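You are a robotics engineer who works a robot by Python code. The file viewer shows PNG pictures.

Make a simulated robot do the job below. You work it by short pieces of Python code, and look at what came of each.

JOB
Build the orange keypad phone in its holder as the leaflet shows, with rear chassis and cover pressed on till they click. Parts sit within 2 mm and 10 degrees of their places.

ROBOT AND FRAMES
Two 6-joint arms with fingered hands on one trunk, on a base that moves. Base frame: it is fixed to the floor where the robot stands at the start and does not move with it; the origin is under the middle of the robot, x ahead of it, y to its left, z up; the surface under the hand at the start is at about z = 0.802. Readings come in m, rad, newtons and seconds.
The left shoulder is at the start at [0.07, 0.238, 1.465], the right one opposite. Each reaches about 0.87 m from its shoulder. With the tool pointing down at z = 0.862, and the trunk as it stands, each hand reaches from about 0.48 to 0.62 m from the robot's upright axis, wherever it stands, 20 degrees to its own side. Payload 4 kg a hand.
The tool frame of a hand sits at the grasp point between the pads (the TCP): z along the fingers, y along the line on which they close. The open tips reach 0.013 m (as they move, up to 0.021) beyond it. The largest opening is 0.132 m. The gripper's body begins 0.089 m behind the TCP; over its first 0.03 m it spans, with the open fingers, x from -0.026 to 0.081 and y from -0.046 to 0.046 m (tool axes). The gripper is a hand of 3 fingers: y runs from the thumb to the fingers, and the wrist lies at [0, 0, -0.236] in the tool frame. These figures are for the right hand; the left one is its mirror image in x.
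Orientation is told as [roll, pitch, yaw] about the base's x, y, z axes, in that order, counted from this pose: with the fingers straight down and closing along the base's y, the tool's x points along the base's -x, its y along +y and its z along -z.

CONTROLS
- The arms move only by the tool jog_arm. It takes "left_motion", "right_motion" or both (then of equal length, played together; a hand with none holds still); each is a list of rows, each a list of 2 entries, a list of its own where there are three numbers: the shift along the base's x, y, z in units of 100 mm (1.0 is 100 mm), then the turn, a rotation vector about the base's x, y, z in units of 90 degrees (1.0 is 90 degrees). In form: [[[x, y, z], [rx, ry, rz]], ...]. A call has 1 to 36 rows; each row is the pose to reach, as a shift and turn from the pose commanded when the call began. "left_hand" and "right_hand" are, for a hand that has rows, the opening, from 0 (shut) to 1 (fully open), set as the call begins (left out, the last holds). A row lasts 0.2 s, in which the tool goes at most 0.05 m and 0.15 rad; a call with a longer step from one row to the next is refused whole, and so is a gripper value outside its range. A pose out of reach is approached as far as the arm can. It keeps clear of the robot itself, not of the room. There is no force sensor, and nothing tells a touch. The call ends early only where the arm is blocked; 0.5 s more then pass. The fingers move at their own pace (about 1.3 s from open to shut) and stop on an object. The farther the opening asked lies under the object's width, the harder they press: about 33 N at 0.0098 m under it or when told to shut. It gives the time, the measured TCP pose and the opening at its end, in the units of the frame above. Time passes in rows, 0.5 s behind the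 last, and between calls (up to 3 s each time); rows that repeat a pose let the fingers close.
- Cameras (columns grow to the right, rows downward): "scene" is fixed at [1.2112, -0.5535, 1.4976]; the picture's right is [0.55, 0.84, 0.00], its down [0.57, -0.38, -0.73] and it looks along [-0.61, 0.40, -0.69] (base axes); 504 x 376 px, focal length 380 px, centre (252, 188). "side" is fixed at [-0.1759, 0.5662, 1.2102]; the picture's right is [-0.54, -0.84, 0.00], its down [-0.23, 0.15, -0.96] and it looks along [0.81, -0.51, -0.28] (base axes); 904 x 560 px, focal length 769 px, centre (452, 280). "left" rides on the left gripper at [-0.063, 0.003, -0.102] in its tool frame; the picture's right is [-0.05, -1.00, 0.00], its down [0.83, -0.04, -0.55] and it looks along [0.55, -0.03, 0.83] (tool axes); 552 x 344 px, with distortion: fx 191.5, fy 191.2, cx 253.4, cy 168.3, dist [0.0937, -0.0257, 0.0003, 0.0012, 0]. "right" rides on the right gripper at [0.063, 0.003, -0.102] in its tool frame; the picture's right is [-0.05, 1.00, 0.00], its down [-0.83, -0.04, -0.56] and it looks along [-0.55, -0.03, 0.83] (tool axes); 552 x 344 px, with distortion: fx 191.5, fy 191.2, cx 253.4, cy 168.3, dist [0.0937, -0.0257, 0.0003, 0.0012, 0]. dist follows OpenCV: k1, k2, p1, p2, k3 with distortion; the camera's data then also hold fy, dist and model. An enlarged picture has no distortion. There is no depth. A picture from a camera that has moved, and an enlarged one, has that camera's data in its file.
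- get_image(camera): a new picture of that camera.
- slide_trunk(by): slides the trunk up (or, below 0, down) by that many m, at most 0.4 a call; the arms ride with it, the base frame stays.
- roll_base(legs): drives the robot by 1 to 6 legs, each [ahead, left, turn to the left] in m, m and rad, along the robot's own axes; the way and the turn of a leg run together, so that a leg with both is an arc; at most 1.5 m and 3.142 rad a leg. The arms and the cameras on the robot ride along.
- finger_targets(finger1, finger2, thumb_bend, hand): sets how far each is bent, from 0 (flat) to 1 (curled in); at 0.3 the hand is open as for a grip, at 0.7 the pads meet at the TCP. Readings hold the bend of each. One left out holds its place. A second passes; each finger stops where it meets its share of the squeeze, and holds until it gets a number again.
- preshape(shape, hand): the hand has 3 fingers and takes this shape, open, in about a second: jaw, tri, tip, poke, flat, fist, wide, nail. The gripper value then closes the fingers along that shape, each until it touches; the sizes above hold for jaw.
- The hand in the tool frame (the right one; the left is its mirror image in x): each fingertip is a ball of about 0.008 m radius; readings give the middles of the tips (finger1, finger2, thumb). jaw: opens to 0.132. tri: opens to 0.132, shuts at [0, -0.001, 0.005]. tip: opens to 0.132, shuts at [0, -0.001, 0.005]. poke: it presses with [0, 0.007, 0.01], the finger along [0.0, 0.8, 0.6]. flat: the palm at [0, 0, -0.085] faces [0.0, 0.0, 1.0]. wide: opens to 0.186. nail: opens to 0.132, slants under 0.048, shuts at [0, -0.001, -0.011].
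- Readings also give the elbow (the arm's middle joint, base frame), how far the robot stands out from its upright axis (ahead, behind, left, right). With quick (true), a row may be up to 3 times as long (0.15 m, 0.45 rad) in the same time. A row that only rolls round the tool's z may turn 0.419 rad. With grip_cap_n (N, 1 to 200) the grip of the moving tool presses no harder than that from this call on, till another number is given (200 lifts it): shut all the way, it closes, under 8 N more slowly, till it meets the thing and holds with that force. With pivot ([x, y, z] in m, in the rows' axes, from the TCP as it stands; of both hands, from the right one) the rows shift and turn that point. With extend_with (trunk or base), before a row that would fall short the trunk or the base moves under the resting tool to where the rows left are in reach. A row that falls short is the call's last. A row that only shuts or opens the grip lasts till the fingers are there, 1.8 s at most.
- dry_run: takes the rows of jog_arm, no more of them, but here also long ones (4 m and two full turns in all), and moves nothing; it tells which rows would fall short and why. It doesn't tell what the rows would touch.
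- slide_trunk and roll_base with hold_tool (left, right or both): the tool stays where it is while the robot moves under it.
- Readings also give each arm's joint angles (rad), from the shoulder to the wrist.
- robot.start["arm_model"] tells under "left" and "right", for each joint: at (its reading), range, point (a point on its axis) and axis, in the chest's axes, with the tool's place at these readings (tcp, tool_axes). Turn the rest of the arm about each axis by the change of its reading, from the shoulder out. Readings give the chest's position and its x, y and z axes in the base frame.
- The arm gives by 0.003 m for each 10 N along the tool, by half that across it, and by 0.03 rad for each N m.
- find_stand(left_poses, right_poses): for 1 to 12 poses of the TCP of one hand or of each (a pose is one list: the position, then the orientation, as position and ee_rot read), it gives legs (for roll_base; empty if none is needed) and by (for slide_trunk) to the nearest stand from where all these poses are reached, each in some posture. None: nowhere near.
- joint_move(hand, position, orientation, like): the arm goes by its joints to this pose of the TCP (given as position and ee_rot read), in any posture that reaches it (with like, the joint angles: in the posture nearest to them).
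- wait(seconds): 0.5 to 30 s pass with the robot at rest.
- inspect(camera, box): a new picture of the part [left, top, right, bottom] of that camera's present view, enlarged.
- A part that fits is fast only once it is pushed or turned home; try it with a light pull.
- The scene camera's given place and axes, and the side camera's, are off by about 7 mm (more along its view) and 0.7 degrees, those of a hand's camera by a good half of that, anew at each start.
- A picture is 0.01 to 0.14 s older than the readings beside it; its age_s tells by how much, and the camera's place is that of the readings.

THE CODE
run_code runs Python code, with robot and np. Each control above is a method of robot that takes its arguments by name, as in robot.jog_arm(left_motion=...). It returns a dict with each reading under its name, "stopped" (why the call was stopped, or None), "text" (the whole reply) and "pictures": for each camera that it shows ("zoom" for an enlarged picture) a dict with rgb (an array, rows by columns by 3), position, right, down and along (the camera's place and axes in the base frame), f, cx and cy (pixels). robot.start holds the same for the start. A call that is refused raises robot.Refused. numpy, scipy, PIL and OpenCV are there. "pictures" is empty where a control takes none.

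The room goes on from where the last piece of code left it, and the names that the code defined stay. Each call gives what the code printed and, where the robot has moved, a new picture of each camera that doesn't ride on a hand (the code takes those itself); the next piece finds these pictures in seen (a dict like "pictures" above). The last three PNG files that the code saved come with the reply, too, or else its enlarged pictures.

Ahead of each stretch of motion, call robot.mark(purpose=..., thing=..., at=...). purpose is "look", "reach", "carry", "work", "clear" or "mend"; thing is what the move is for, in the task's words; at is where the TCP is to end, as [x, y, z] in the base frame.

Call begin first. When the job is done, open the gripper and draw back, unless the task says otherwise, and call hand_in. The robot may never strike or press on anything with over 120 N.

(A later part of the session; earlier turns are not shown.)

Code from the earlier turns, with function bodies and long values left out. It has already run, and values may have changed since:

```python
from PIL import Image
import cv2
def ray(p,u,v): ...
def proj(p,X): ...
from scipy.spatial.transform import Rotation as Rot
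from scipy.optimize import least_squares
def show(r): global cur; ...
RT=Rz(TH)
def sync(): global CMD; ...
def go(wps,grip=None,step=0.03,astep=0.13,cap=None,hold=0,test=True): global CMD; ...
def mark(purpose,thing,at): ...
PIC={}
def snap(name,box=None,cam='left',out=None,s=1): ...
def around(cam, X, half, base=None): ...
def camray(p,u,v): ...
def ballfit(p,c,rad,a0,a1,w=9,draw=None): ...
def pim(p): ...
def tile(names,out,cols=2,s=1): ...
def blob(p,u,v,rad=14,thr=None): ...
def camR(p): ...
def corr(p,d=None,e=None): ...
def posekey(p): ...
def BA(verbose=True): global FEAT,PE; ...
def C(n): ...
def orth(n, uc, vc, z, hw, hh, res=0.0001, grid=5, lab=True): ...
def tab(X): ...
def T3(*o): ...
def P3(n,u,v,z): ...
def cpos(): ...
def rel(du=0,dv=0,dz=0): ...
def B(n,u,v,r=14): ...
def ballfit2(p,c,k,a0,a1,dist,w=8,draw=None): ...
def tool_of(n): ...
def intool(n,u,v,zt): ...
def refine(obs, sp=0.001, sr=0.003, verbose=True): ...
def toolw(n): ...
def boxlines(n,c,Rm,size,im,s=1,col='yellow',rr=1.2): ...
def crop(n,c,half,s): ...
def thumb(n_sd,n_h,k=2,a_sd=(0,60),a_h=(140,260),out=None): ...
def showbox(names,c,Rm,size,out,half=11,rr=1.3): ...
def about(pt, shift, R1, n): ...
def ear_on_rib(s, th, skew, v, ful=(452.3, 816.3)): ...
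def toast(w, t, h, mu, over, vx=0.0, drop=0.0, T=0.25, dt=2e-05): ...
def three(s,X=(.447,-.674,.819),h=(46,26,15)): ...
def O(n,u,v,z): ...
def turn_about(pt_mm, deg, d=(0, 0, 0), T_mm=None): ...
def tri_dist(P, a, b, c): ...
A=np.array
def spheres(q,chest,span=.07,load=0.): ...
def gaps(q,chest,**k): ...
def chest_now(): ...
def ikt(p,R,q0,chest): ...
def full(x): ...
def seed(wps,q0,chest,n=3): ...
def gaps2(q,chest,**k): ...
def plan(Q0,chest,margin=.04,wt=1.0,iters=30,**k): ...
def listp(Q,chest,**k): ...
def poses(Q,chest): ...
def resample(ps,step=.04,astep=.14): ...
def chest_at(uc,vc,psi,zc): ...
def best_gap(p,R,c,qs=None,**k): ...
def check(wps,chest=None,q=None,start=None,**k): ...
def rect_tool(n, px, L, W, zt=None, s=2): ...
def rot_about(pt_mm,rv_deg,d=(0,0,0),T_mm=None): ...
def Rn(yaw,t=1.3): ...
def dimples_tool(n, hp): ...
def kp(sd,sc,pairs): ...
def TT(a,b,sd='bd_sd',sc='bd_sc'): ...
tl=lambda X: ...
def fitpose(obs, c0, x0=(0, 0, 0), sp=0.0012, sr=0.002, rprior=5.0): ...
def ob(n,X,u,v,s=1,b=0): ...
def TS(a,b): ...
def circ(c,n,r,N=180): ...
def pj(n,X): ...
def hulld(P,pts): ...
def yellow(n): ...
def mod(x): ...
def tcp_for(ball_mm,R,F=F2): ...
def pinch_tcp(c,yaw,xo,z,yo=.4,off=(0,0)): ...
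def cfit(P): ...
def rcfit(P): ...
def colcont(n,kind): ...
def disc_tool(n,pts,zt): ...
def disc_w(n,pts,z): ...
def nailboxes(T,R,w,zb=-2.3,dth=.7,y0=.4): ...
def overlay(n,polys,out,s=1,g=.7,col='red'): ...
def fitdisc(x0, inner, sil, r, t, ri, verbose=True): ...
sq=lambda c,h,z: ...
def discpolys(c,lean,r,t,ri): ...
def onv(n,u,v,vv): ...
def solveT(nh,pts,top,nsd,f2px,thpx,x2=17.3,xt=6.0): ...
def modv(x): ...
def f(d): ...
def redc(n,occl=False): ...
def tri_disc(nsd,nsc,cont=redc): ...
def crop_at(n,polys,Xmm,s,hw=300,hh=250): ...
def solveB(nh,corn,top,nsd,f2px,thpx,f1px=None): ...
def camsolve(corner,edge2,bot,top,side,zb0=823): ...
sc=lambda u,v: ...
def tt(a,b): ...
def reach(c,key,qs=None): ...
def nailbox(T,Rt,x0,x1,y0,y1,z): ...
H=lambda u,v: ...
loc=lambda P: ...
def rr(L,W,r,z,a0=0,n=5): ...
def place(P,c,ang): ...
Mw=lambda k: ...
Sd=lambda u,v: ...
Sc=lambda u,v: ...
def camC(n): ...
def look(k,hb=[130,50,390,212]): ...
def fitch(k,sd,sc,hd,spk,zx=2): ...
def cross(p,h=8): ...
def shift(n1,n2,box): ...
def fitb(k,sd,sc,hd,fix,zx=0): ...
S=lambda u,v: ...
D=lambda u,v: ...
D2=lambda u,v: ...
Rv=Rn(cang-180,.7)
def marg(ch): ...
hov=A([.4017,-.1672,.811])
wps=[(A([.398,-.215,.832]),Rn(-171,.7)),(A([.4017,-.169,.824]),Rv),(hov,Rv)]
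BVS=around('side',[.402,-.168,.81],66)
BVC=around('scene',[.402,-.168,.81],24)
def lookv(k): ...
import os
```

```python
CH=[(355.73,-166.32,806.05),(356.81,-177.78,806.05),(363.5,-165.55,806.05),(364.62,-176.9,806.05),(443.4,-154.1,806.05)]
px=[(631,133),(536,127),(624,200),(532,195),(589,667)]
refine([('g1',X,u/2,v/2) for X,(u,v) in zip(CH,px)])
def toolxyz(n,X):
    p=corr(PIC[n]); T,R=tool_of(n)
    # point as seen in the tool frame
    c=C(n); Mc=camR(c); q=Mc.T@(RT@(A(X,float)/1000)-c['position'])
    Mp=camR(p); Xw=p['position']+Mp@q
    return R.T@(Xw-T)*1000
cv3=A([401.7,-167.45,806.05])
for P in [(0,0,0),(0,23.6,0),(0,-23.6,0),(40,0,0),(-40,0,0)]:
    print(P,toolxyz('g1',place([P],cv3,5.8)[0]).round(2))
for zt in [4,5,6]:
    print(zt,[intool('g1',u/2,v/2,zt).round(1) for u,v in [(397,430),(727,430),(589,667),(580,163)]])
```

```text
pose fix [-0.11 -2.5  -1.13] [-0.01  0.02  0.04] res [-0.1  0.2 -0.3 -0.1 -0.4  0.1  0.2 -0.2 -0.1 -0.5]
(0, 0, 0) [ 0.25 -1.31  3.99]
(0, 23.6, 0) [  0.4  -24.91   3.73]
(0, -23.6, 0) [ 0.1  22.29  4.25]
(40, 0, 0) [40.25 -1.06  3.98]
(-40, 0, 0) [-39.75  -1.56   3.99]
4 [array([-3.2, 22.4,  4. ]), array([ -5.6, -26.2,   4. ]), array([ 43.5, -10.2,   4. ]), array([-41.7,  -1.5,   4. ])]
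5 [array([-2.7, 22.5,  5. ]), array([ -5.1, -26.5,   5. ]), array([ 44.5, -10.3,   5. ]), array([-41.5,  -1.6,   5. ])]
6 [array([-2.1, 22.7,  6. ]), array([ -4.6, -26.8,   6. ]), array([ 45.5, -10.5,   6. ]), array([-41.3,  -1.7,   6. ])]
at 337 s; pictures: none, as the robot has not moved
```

```python
go([(rel(0.1,0.7,-9.4),Rv)],step=0.005,hold=1)
lookv('g2')
```

```text
t 337.7 stopped None | base uv [ 0.0716 -0.2376] psi -69.85 chest [ 0.0711 -0.237   1.4759]
 L uv [ 0.4031 -0.1658  0.8007] rpy [   0.6303   -0.0573 -174.527 ] w 0.0486 q [-0.965, 0.347, 0.0, 1.766, 0.281, -0.78, -0.164]
 tips [[-0.0119, 0.0311, -0.0113], [0.0126, 0.0319, -0.0105], [-0.0001, -0.0332, -0.0121]] [0.59, 0.59, 0.42] nail
 cmd-meas mm [-1.2531 -0.7468  0.9   ] rows 3
at 338 s; pictures: scene, side, g2.png, o2.png, o1.png
```

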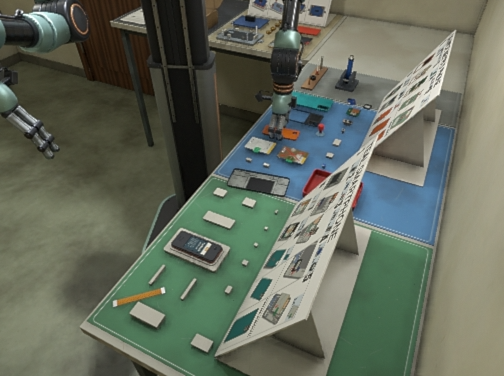

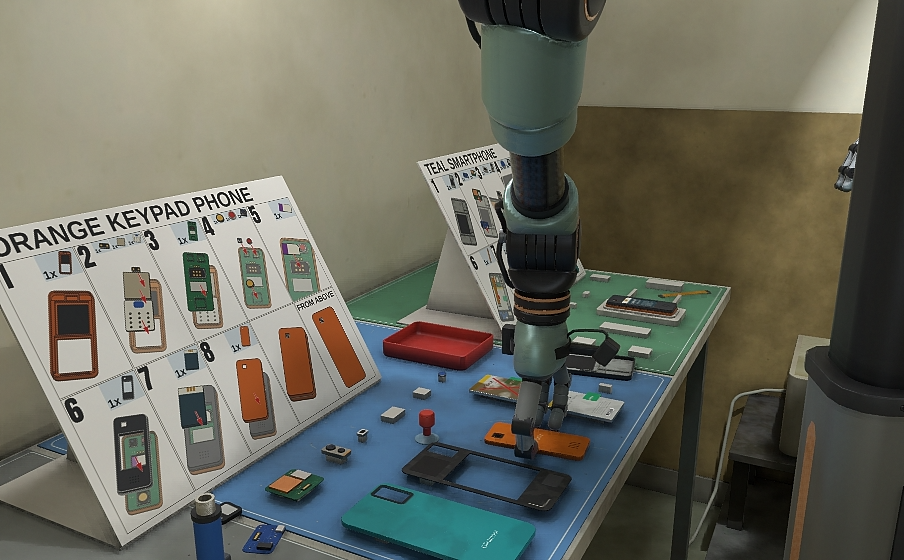

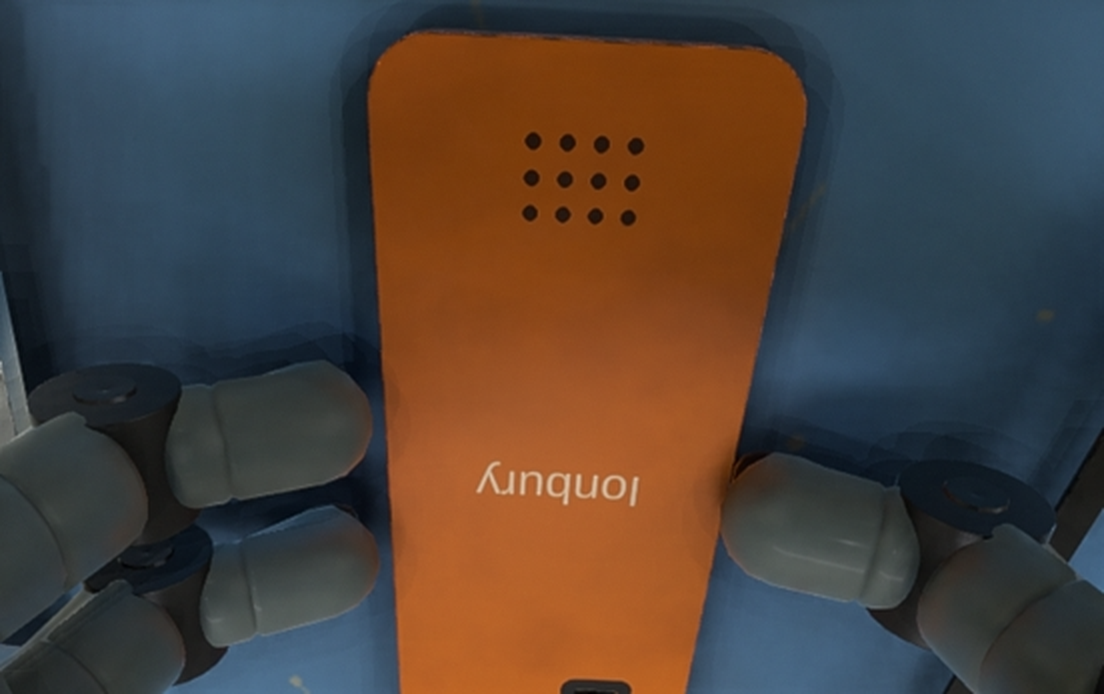

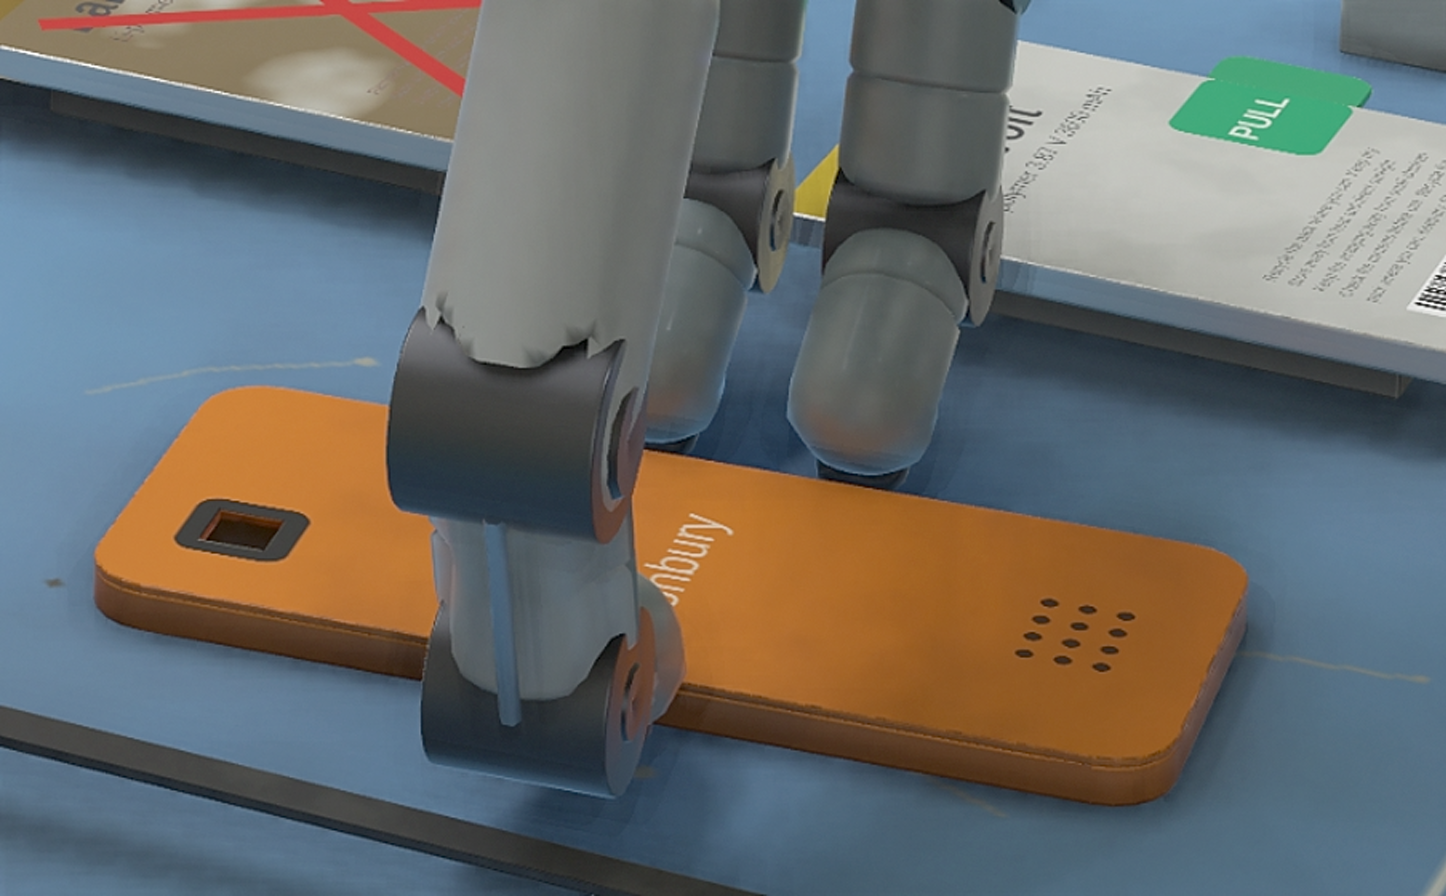

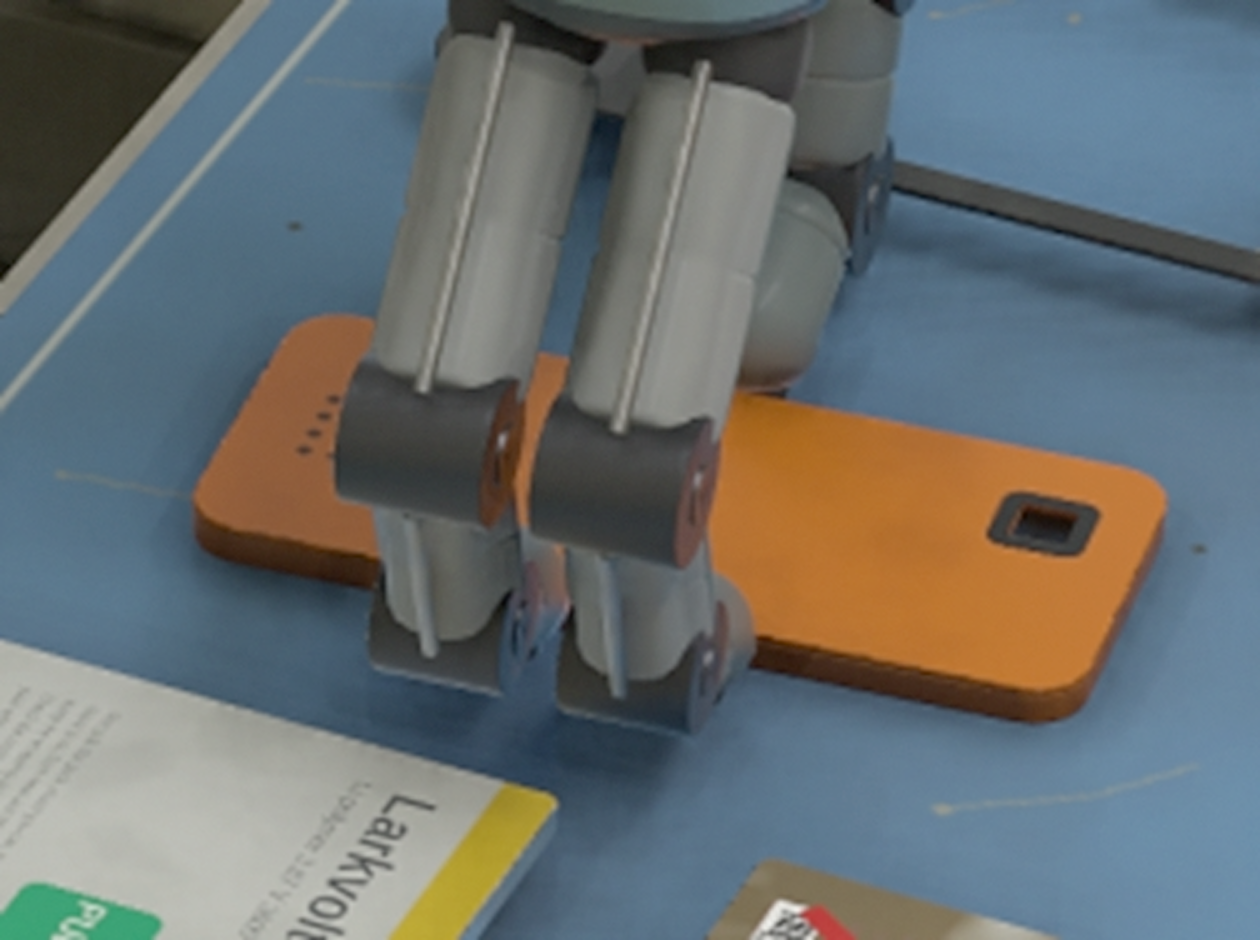

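```python
px=[(636,146),(533,141),(628,218),(530,213)]
ringtop=place([(42.8-5.5,8.95,0)],cv3,5.8)[0]
# learn the ring's -u edge from g1
print(P3('g1',589/2,644/2,.80605),ringtop)
rt=P3('g1',589/2,644/2,.80605)
refine([('g2',X,u/2,v/2) for X,(u,v) in zip(CH,px)]+[('g2',rt,596/2,681/2)])
for P in [(0,0,0),(0,23.6,0),(0,-23.6,0),(40,0,0),(-40,0,0)]:
    print(P,toolxyz('g2',place([P],cv3,5.8)[0]).round(2))
print([intool('g2',u/2,v/2,-5.4).round(1) for u,v in [(386,430),(740,430),(394,650),(701,650)]])
```

```text
[ 438.17 -155.11  806.05] [ 437.9046 -154.7764  806.05  ]
pose fix [-0.53 -1.27 -0.23] [ 0.01 -0.01 -0.01] res [-0.1  0.2 -0.1 -0.2 -0.  -0.1  0.2 -0.1 -0.2  0. ]
(0, 0, 0) [ 0.14 -1.46 -4.94]
(0, 23.6, 0) [  0.03 -25.06  -5.23]
(0, -23.6, 0) [ 0.24 22.14 -4.66]
(40, 0, 0) [40.14 -1.64 -5.07]
(-40, 0, 0) [-39.86  -1.28  -4.82]
[array([-8.4, 22.4, -5.4]), array([-10.7, -25.2,  -5.4]), array([32.1, 23. , -5.4]), array([ 29.5, -26.5,  -5.4])]
at 338 s; pictures: none, as the robot has not moved
```

```python
go([(rel(0,0.7,-0.8),Rv)],step=0.005)
go([(rel(0,0,0),Rv)],grip=0.29,cap=5,hold=3)
lookv('g3')
```

```text
t 338.2 stopped None | base uv [ 0.0716 -0.2376] psi -69.85 chest [ 0.0711 -0.2369  1.4759]
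 L uv [ 0.4034 -0.1652  0.8006] rpy [   0.6303   -0.0573 -174.527 ] w 0.0486 q [-0.963, 0.347, 0.0, 1.763, 0.283, -0.777, -0.164]
 tips [[-0.0119, 0.0311, -0.0113], [0.0126, 0.0319, -0.0105], [-0.0001, -0.0332, -0.0121]] [0.59, 0.59, 0.42] nail
 cmd-meas mm [-1.5585 -0.5633  0.2   ] rows 1
t 339.6 stopped None | base uv [ 0.0716 -0.2376] psi -69.85 chest [ 0.0709 -0.2367  1.476 ]
 L uv [ 0.4026 -0.1658  0.8023] rpy [   0.6303   -0.0573 -174.4124] w 0.0415 q [-0.967, 0.349, 0.0, 1.765, 0.283, -0.777, -0.162]
 tips [[-0.0119, 0.0288, -0.0105], [0.0121, 0.0293, -0.0112], [-0.0003, -0.0297, -0.012]] [0.61, 0.61, 0.45] nail
 cmd-meas mm [-0.7561  0.0078 -1.5   ] rows 4
at 340 s; pictures: scene, side, g3.png, o2.png, o1.png
```

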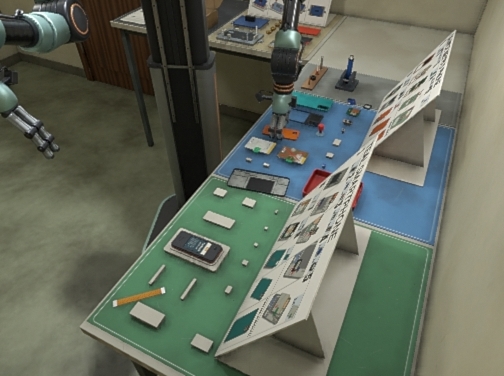

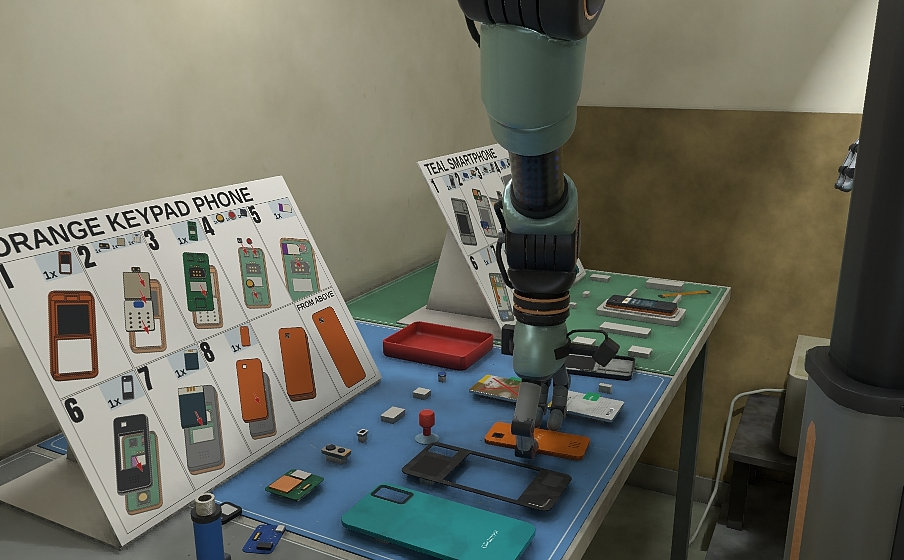

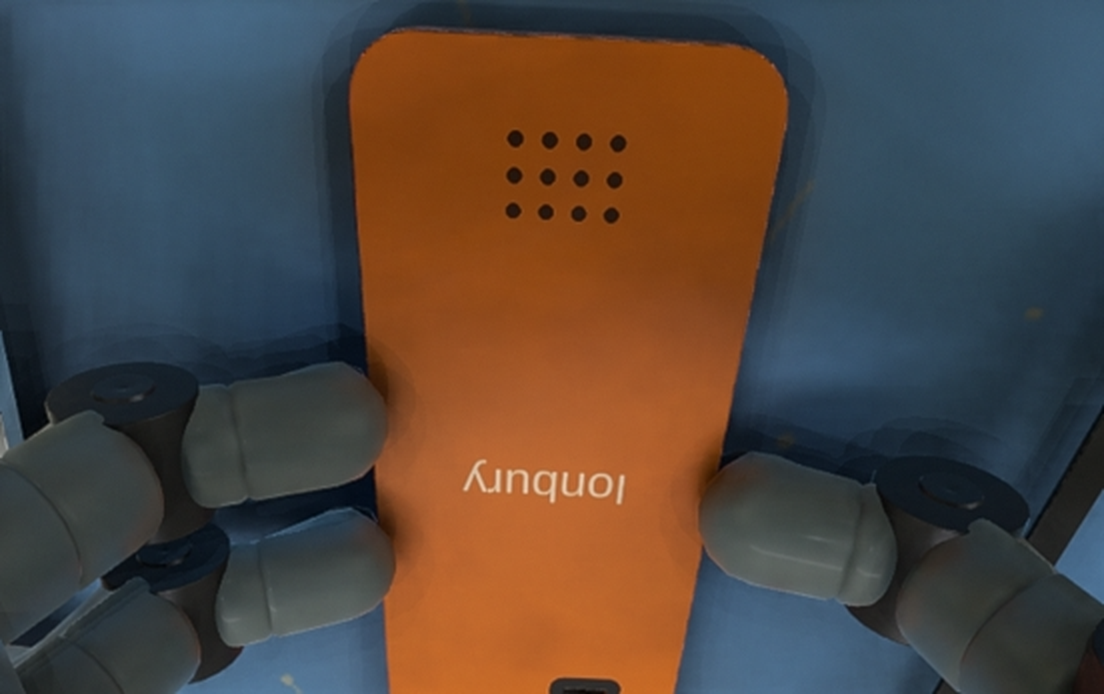

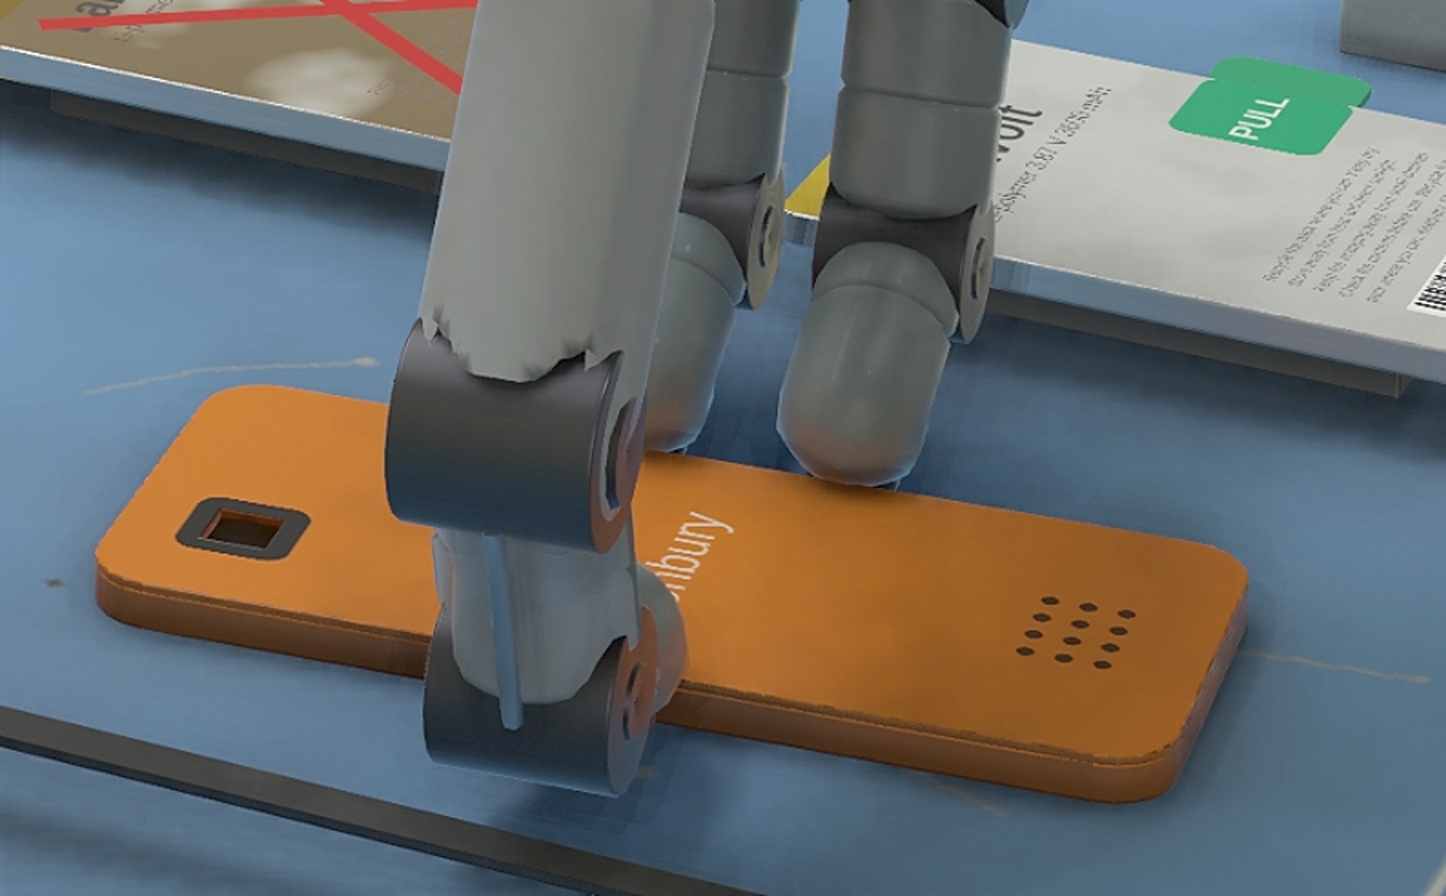

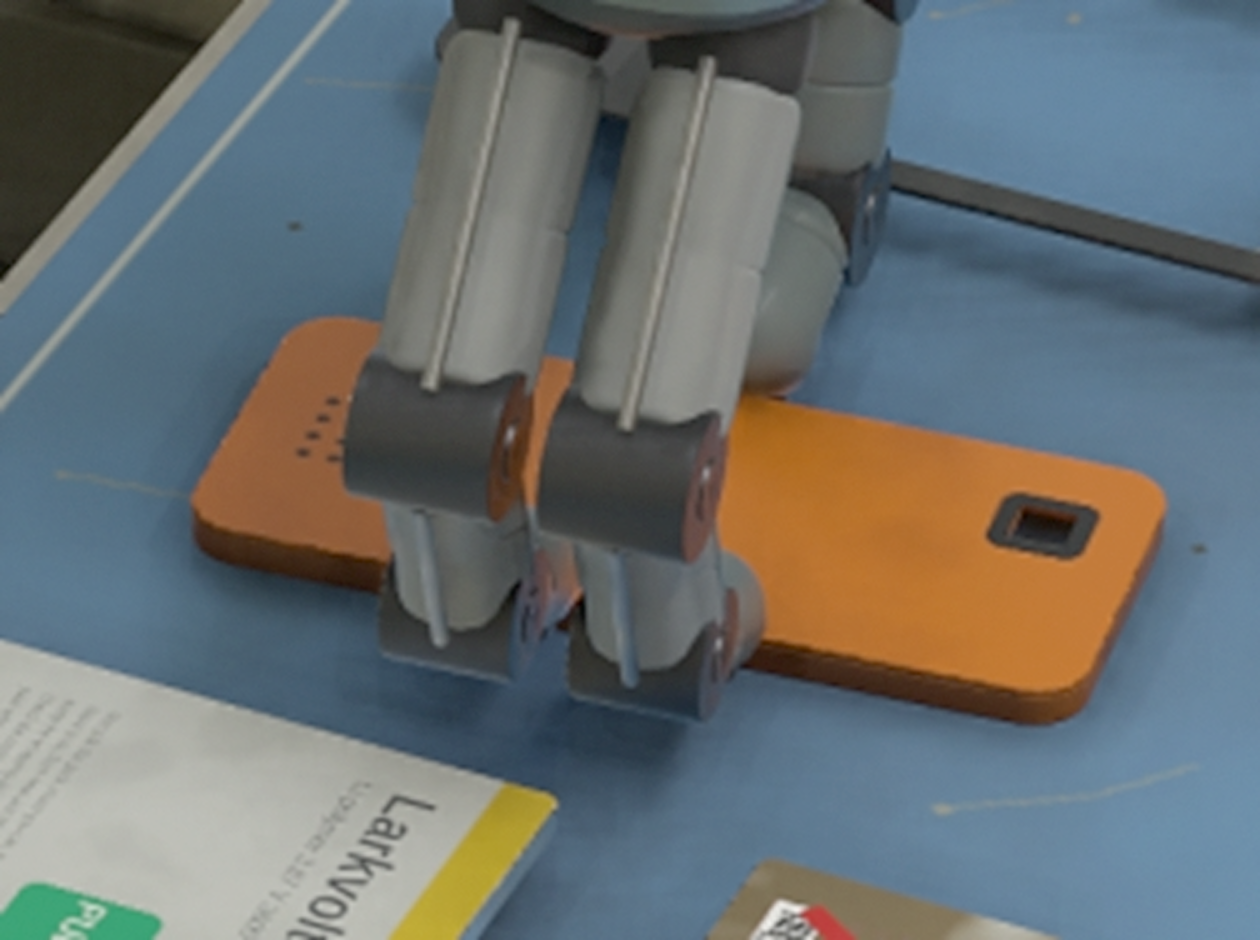

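```python
mark('carry','cover',(0.409,-0.6733,0.82))
go([(rel(0,0,4),Rv),(rel(0,0,14),Rv)],step=0.006,hold=1)
lookv('g4')
```

```text
t 340.7 stopped None | base uv [ 0.0716 -0.2376] psi -69.85 chest [ 0.0711 -0.2369  1.4759]
 L uv [ 0.4009 -0.166   0.8147] rpy [   0.6303   -0.0573 -174.527 ] w 0.0415 q [-1.0, 0.37, 0.0, 1.822, 0.278, -0.798, -0.131]
 tips [[-0.0119, 0.0288, -0.0105], [0.0121, 0.0293, -0.0112], [0.0, -0.0297, -0.0119]] [0.61, 0.61, 0.46] nail
 cmd-meas mm [0.8719 0.2068 0.1   ] rows 4
at 341 s; pictures: scene, side, g4.png, o2.png, o1.png
```

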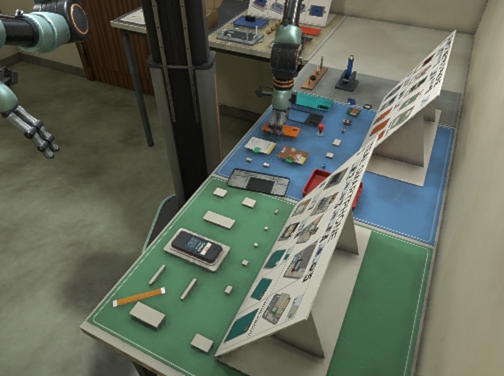

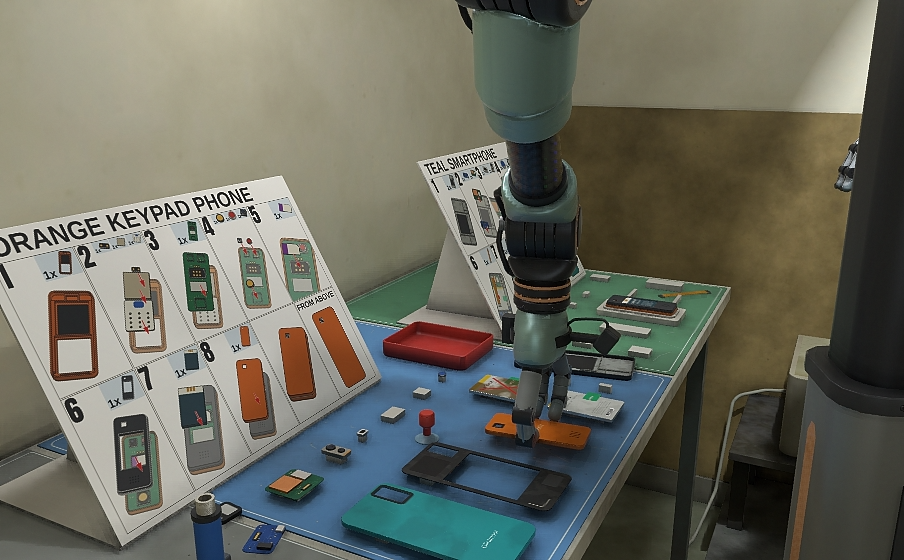

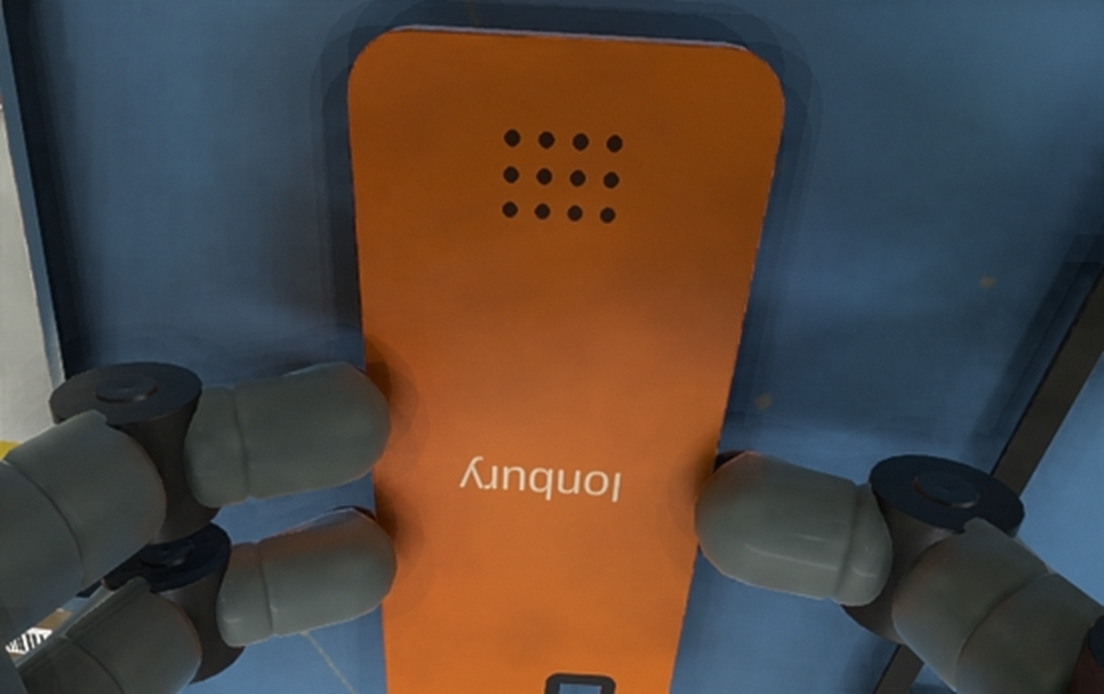

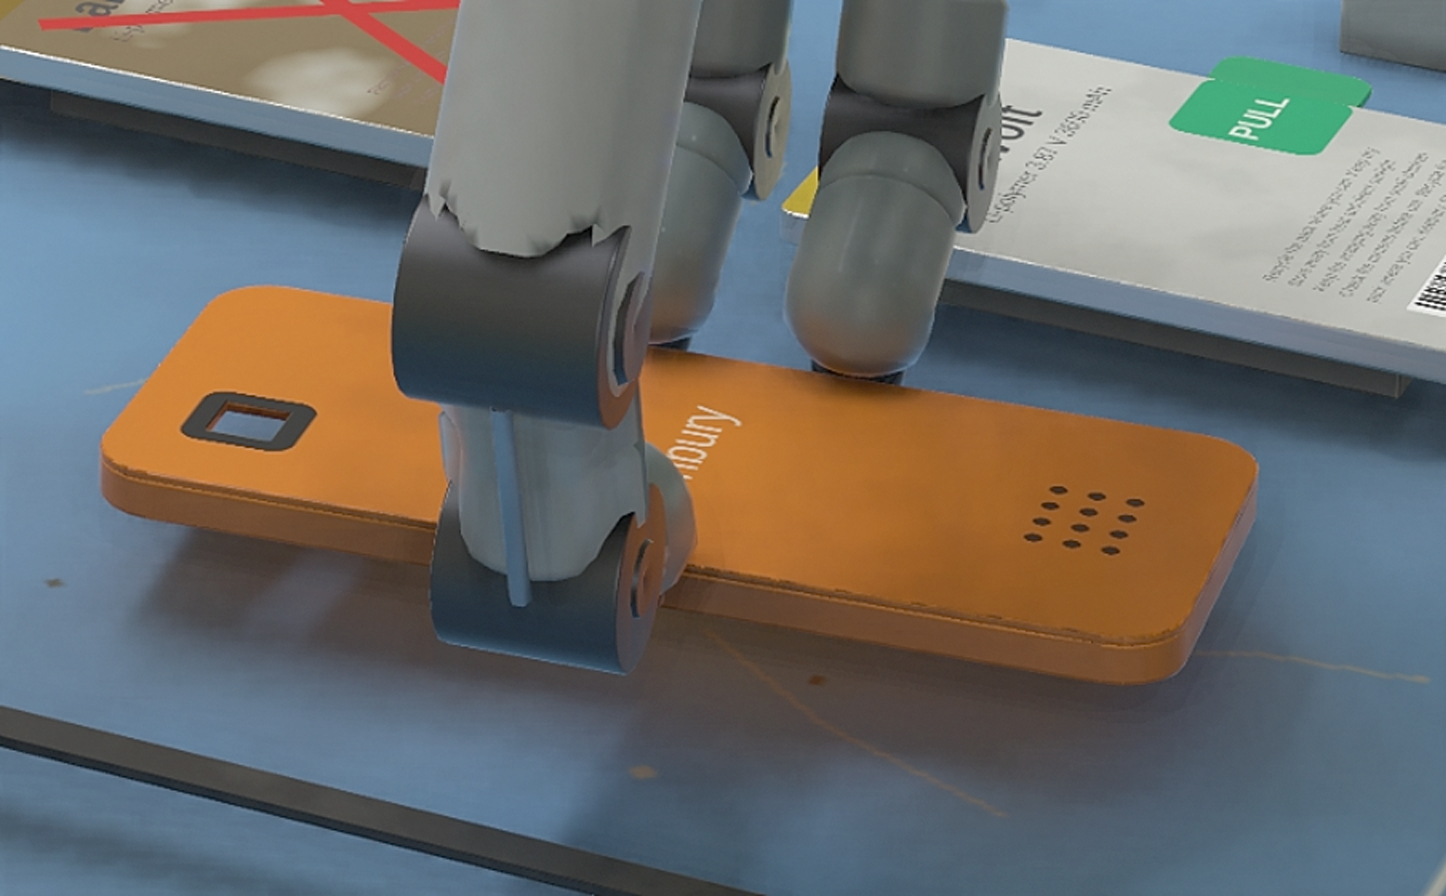

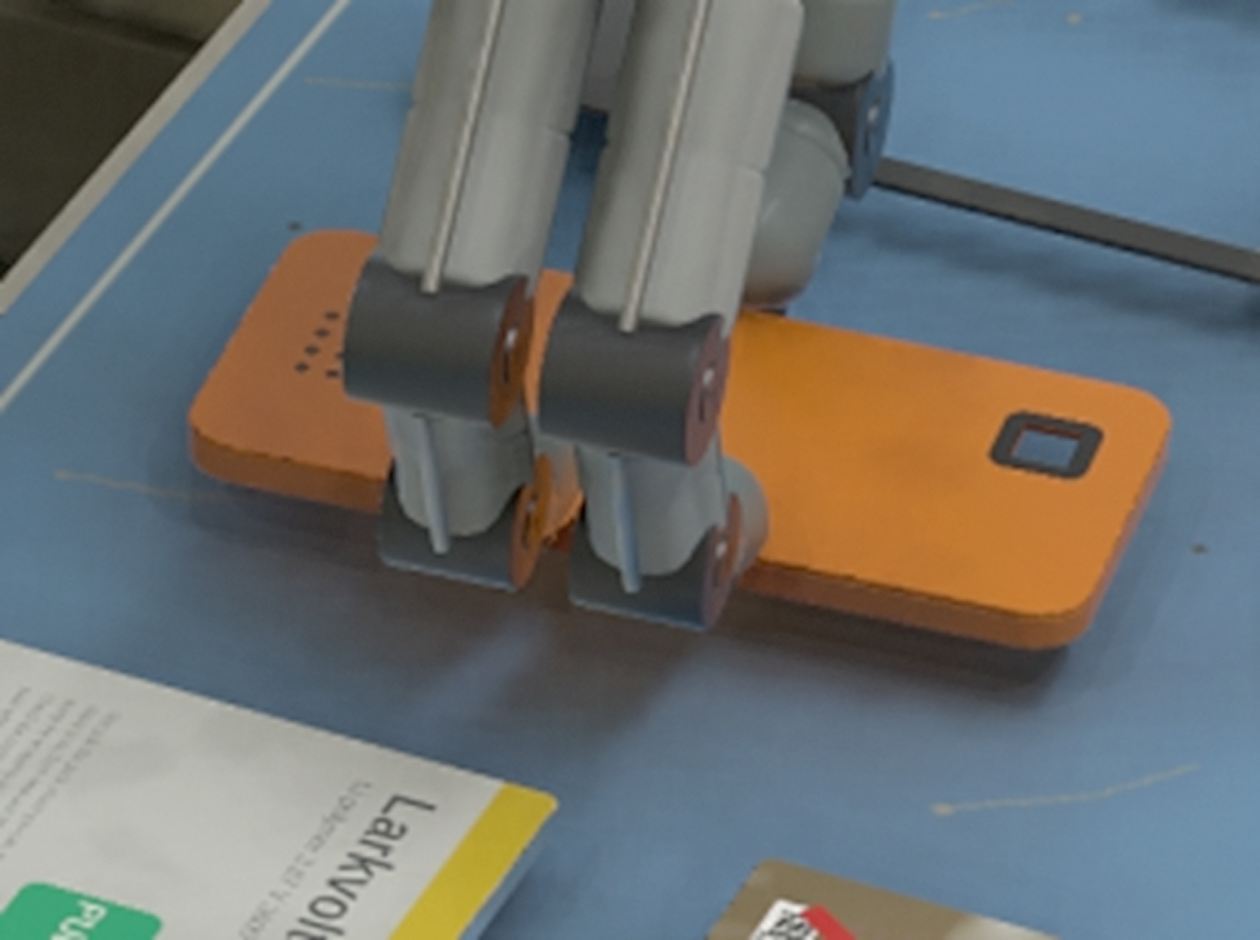

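```python
from scipy import ndimage as ndi
def holes(n):
    im=PIC[n]['rgb'].astype(float); R_=im[...,0]; og=(im[...,0]-im[...,2])
    m=og>45; lab,k=ndi.label(m); big=lab==(np.argmax(np.bincount(lab.ravel())[1:])+1); fill=ndi.binary_fill_holes(big)
    h=fill&~big; lab,k=ndi.label(h); out=[]
    for i in range(1,k+1):
        ys,xs=np.nonzero(lab==i)
        if 12<len(ys)<140 and ys.mean()<170:
            mm=ndi.binary_dilation(lab==i,iterations=2); bg=np.median(R_[ndi.binary_dilation(mm,iterations=1)&~mm]); w=np.clip(bg-R_,0,None)*mm
            yy,xx=np.mgrid[:im.shape[0],:im.shape[1]]; out.append(((w*xx).sum()/w.sum(),(w*yy).sum()/w.sum()))
    out=sorted(out,key=lambda p:p[1]); out=sum([sorted(out[i:i+4]) for i in range(0,len(out),4)],[])
    return A(out),fill
def sides(n,rows):
    im=PIC[n]['rgb'].astype(float); og=cv2.GaussianBlur(im[...,0]-im[...,2],(0,0),.7); L=[];Rr=[]
    for r in rows:
        x=og[r]; idx=np.nonzero(x>30)[0]; 
        seg=np.split(idx,np.nonzero(np.diff(idx)>45)[0]+1); s=max(seg,key=len); a,b=s[0],s[-1]
        def cross(i0,d):
            inn=np.median(x[i0+3*d:i0+7*d:d]); o=np.median(x[i0-3*d:i0-7*d:-d]); t=(inn+o)/2
            j=i0-3*d
            while x[j]<t: j+=d
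            return j-d*(x[j]-t)/(x[j]-x[j-d])
        L.append((cross(a,1),r)); Rr.append((cross(b,-1),r))
    return A(L),A(Rr)
for n in ['g1','g2','g3','g4']: print(n,len(holes(n)[0]),holes(n)[0][[0,3,8,11]].round(1).tolist())
# model from g1 (cover flat on the mat)
def tocov(X): 
    a=np.radians(-5.8); d=A(X)-cv3; return A([d[0]*np.cos(a)-d[1]*np.sin(a),d[0]*np.sin(a)+d[1]*np.cos(a),d[2]])
HM=A([tocov(P3('g1',u,v,.80605)) for u,v in holes('g1')[0]]); print(HM.round(2))
rowsS=[70,100,130,160,315,330]
for n in ['g1','g2']:
    L,Rr=sides(n,rowsS); print([tocov(P3(n,u,v,.80605))[:2].round(1).tolist() for u,v in L]); print([tocov(P3(n,u,v,.80605))[:2].round(1).tolist() for u,v in Rr])
```

```text
g1 12 [[267.7, 63.3], [315.3, 66.1], [265.9, 97.0], [311.4, 99.6]]
g2 12 [[266.1, 70.1], [317.5, 72.7], [264.5, 106.0], [313.7, 108.5]]
g3 12 [[257.3, 68.8], [308.6, 71.4], [256.1, 104.8], [305.2, 107.3]]
g4 12 [[255.7, 68.5], [306.8, 71.4], [254.5, 104.3], [303.4, 107.1]]
[[-45.73  -5.75   0.  ]
 [-45.73  -1.93   0.  ]
 [-45.73   1.89   0.  ]
 [-45.75   5.71   0.  ]
 [-41.83  -5.74   0.  ]
 [-41.83  -1.92   0.  ]
 [-41.83   1.89   0.  ]
 [-41.85   5.71   0.  ]
 [-37.91  -5.74   0.  ]
 [-37.93  -1.93   0.  ]
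 [-37.92   1.9    0.  ]
 [-37.93   5.71   0.  ]]
[[-43.2, -24.0], [-36.1, -24.0], [-28.5, -24.0], [-20.2, -24.0], [36.5, -24.0], [43.6, -24.0]]
[[-45.9, 23.9], [-38.9, 23.9], [-31.3, 23.9], [-23.1, 23.9], [33.2, 24.0], [40.3, 23.9]]
[[-44.9, -24.1], [-38.4, -24.1], [-31.4, -24.1], [-23.8, -24.1], [28.1, -24.2], [34.7, -24.2]]
[[-47.1, 23.9], [-40.7, 23.8], [-33.7, 23.8], [-26.2, 23.8], [25.3, 23.7], [31.8, 23.7]]
at 341 s; pictures: none, as the robot has not moved
```

```python
def camtool(n):
    p=corr(PIC[n]); T,R=tool_of(n); q=dict(p); q.update(position=R.T@(p['position']-T),right=R.T@p['right'],down=R.T@p['down'],along=R.T@p['along']); return q
def ringedge(n):
    im=PIC[n]['rgb'].astype(float); og=cv2.GaussianBlur(im[...,0]-im[...,2],(0,0),.7)
    sub=og[300:,262:325]; cols=np.nonzero((sub<25).any(0))[0]
    if len(cols)<8: return None
    c=int(np.median(cols))+262; x=og[300:,c-3:c+4].mean(1); j=np.argmax(x<x[:8].mean()/2); t=x[:8].mean()/2
    return c,300+j-(t-x[j])/(x[j-1]-x[j])
re=ringedge('g1'); RA=tocov(P3('g1',*re,.80605))[0]; print(re,RA)
def fitcov(n,rowsS=[70,100,130,160,315,330],vb=True):
    H,_=holes(n); L,Rr=sides(n,rowsS); ct=camtool(n); re=ringedge(n); R0=np.diag([1.,-1,-1])
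    def pose(x): return Rot.from_rotvec(x[3:]).as_matrix()@R0,x[:3]
    def onpl(x,u,v):
        Rm,t=pose(x); o,d=ray(ct,u,v); o=Rm.T@(o*1000-t); d=Rm.T@d; return o-d*o[2]/d[2]
    def f(x):
        Rm,t=pose(x); r=[(proj(ct,(Rm@h+t)/1000)[0]-p)*3 for h,p in zip(HM,H)]
        r.append([(onpl(x,u,v)[1]+24.0)*5 for u,v in L]); r.append([(onpl(x,u,v)[1]-23.87)*5 for u,v in Rr])
        if re: r.append([(onpl(x,*re)[0]-RA)*5])
        return np.concatenate(r)
    s=least_squares(f,[0,0,-5,0,0,0],x_scale=[1,1,1,.01,.01,.01]); Rm,t=pose(s.x)
    if vb: print(n,'centre',t.round(2),'rot',np.degrees(s.x[3:]).round(2),'top at f1,f2,th',[(Rm@A(p)+t)[2].round(2) for p in [(-12,-24,0),(12,-24,0),(0,24,0)]],'res',np.std(s.fun).round(2))
    return Rm,t
for n in ['g1','g2','g3','g4']: fitcov(n)
```

```text
(294, np.float64(321.627683572731)) 37.37083959955083
g1 centre [ 0.24 -1.33  3.95] rot [ 0.71 -0.    0.34] top at f1,f2,th [np.float64(4.24), np.float64(4.25), np.float64(3.65)] res 0.08
g2 centre [ 0.12 -1.33 -4.9 ] rot [ 0.71 -0.05 -0.15] top at f1,f2,th [np.float64(-4.61), np.float64(-4.59), np.float64(-5.19)] res 0.11
g3 centre [-0.03  0.59 -4.78] rot [ 0.76 -0.03 -0.23] top at f1,f2,th [np.float64(-4.47), np.float64(-4.45), np.float64(-5.1)] res 0.15
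g4 centre [ 0.04  1.12 -3.97] rot [ 1.6  -0.51 -0.01] top at f1,f2,th [np.float64(-3.41), np.float64(-3.2), np.float64(-4.64)] res 0.13
at 341 s; pictures: none, as the robot has not moved
```

```python
def cropz(n,box,s=6,g=.6):
    im=PIC[n]['rgb'].astype(float); x0,y0,x1,y1=box; c=(255*(im[y0:y1,x0:x1]/255)**g).astype('uint8'); return cv2.resize(c,None,fx=s,fy=s,interpolation=cv2.INTER_CUBIC)
a=np.hstack([cropz('g1sd',(485,215,590,275),5),cropz('g3sd',(478,270,583,330),5),cropz('g4sd',(482,202,587,262),5)])
b=np.hstack([cropz('g1sc',(275,110,330,155),9),cropz('g3sc',(270,130,325,175),9),cropz('g4sc',(275,97,330,142),9)])
W=max(a.shape[1],b.shape[1]); pad=lambda z:np.pad(z,((0,0),(0,W-z.shape[1]),(0,0)))
Image.fromarray(np.vstack([pad(a),pad(b)])).save('a.png')
```

```text
at 341 s; pictures: a.png
```

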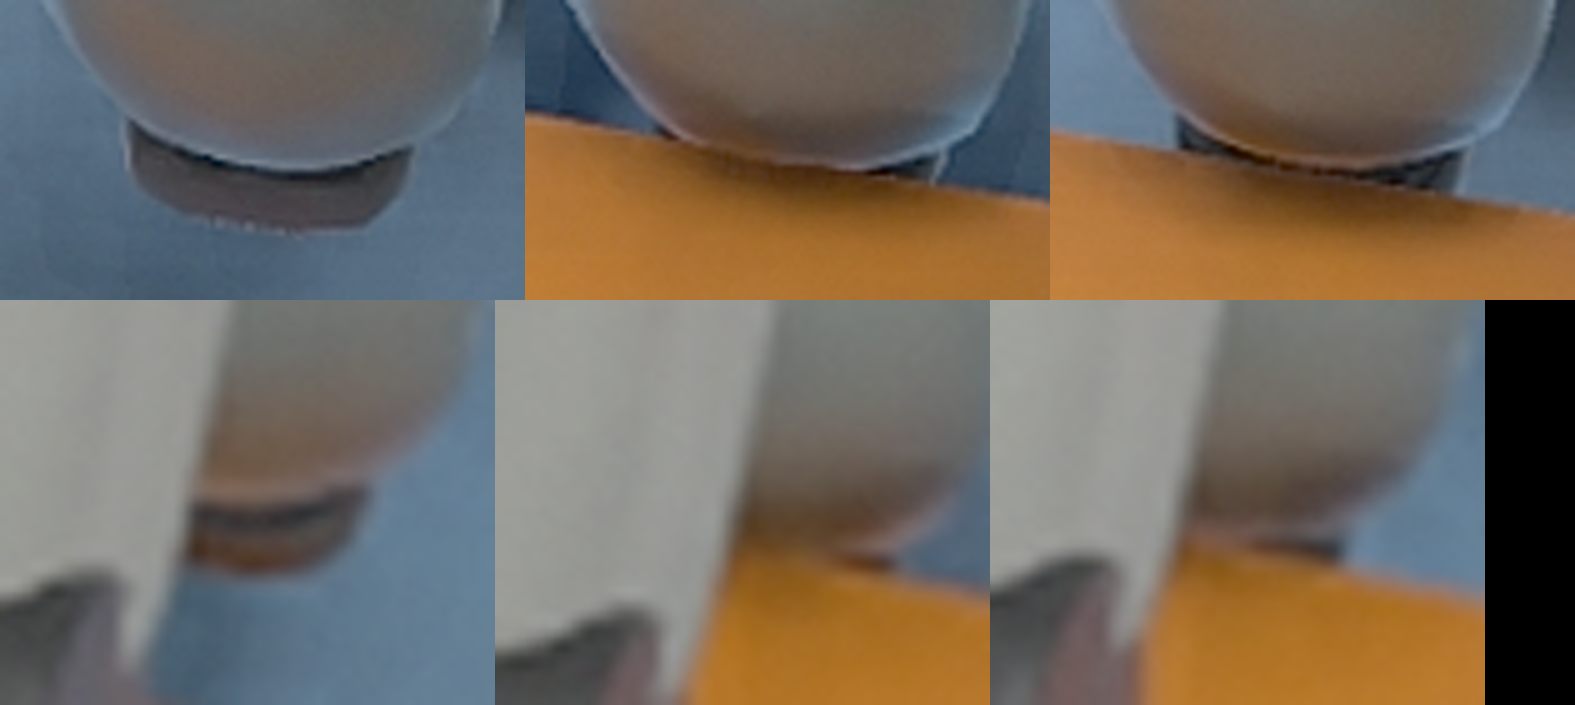

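```python
p0=cpos(); p1=A([0.4085,-0.6715,0.8312]); N=16
ts=np.linspace(0,1,N+1)[1:]
# trapezoid-like ease
vel=np.minimum(1,np.minimum((np.arange(N)+.6)/3.5,(N-np.arange(N)-.6)/4.)); s_=np.cumsum(vel)/vel.sum()
wps=[]
for s in s_:
    p=p0+(p1-p0)*s; v=p[1]
    p[2]=np.interp(-v,[0.166,0.173,0.195,0.25,0.32,0.64,0.668,0.6715],[0.8148,0.821,0.827,0.836,0.840,0.839,0.834,0.8312])
    wps.append((p,Rn(-174.2-5.7*s,.7+.6*s)))
print(np.round([w[0] for w in wps],4))
Rc=wps[-1][1]
r=go(wps,step=0.048,hold=1)
look('h1'); fitcov('h1')
```

```text
[[ 0.4019 -0.1729  0.8209]
 [ 0.4021 -0.1917  0.8261]
 [ 0.4025 -0.2223  0.8315]
 [ 0.4031 -0.2635  0.8368]
 [ 0.4036 -0.3047  0.8391]
 [ 0.4042 -0.3459  0.8399]
 [ 0.4047 -0.3872  0.8398]
 [ 0.4053 -0.4284  0.8397]
 [ 0.4058 -0.4696  0.8395]
 [ 0.4064 -0.5108  0.8394]
 [ 0.4069 -0.552   0.8393]
 [ 0.4075 -0.5932  0.8391]
 [ 0.4079 -0.6282  0.839 ]
 [ 0.4083 -0.653   0.8367]
 [ 0.4084 -0.6674  0.8341]
 [ 0.4085 -0.6715  0.8312]]
t 344.7 stopped None | base uv [ 0.0716 -0.2376] psi -69.85 chest [ 0.072  -0.2402  1.476 ]
 L uv [ 0.4078 -0.6715  0.8301] rpy [   1.4897    0.3438 -179.8555] w 0.041 q [0.424, -0.124, 0.0, 0.812, -0.117, -1.213, -0.257]
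 tips [[-0.0119, 0.0288, -0.0105], [0.0121, 0.0293, -0.0112], [0.0, -0.0297, -0.0119]] [0.61, 0.61, 0.46] nail
 cmd-meas mm [ 0.7269 -0.0173  1.1   ] rows 17
h1 centre [ 0.21  1.39 -3.51] rot [ 1.83 -0.5   0.02] top at f1,f2,th [np.float64(-2.84), np.float64(-2.64), np.float64(-4.28)] res 0.14
at 345 s; pictures: scene, side, h1.png, o1.png, o2.png
```

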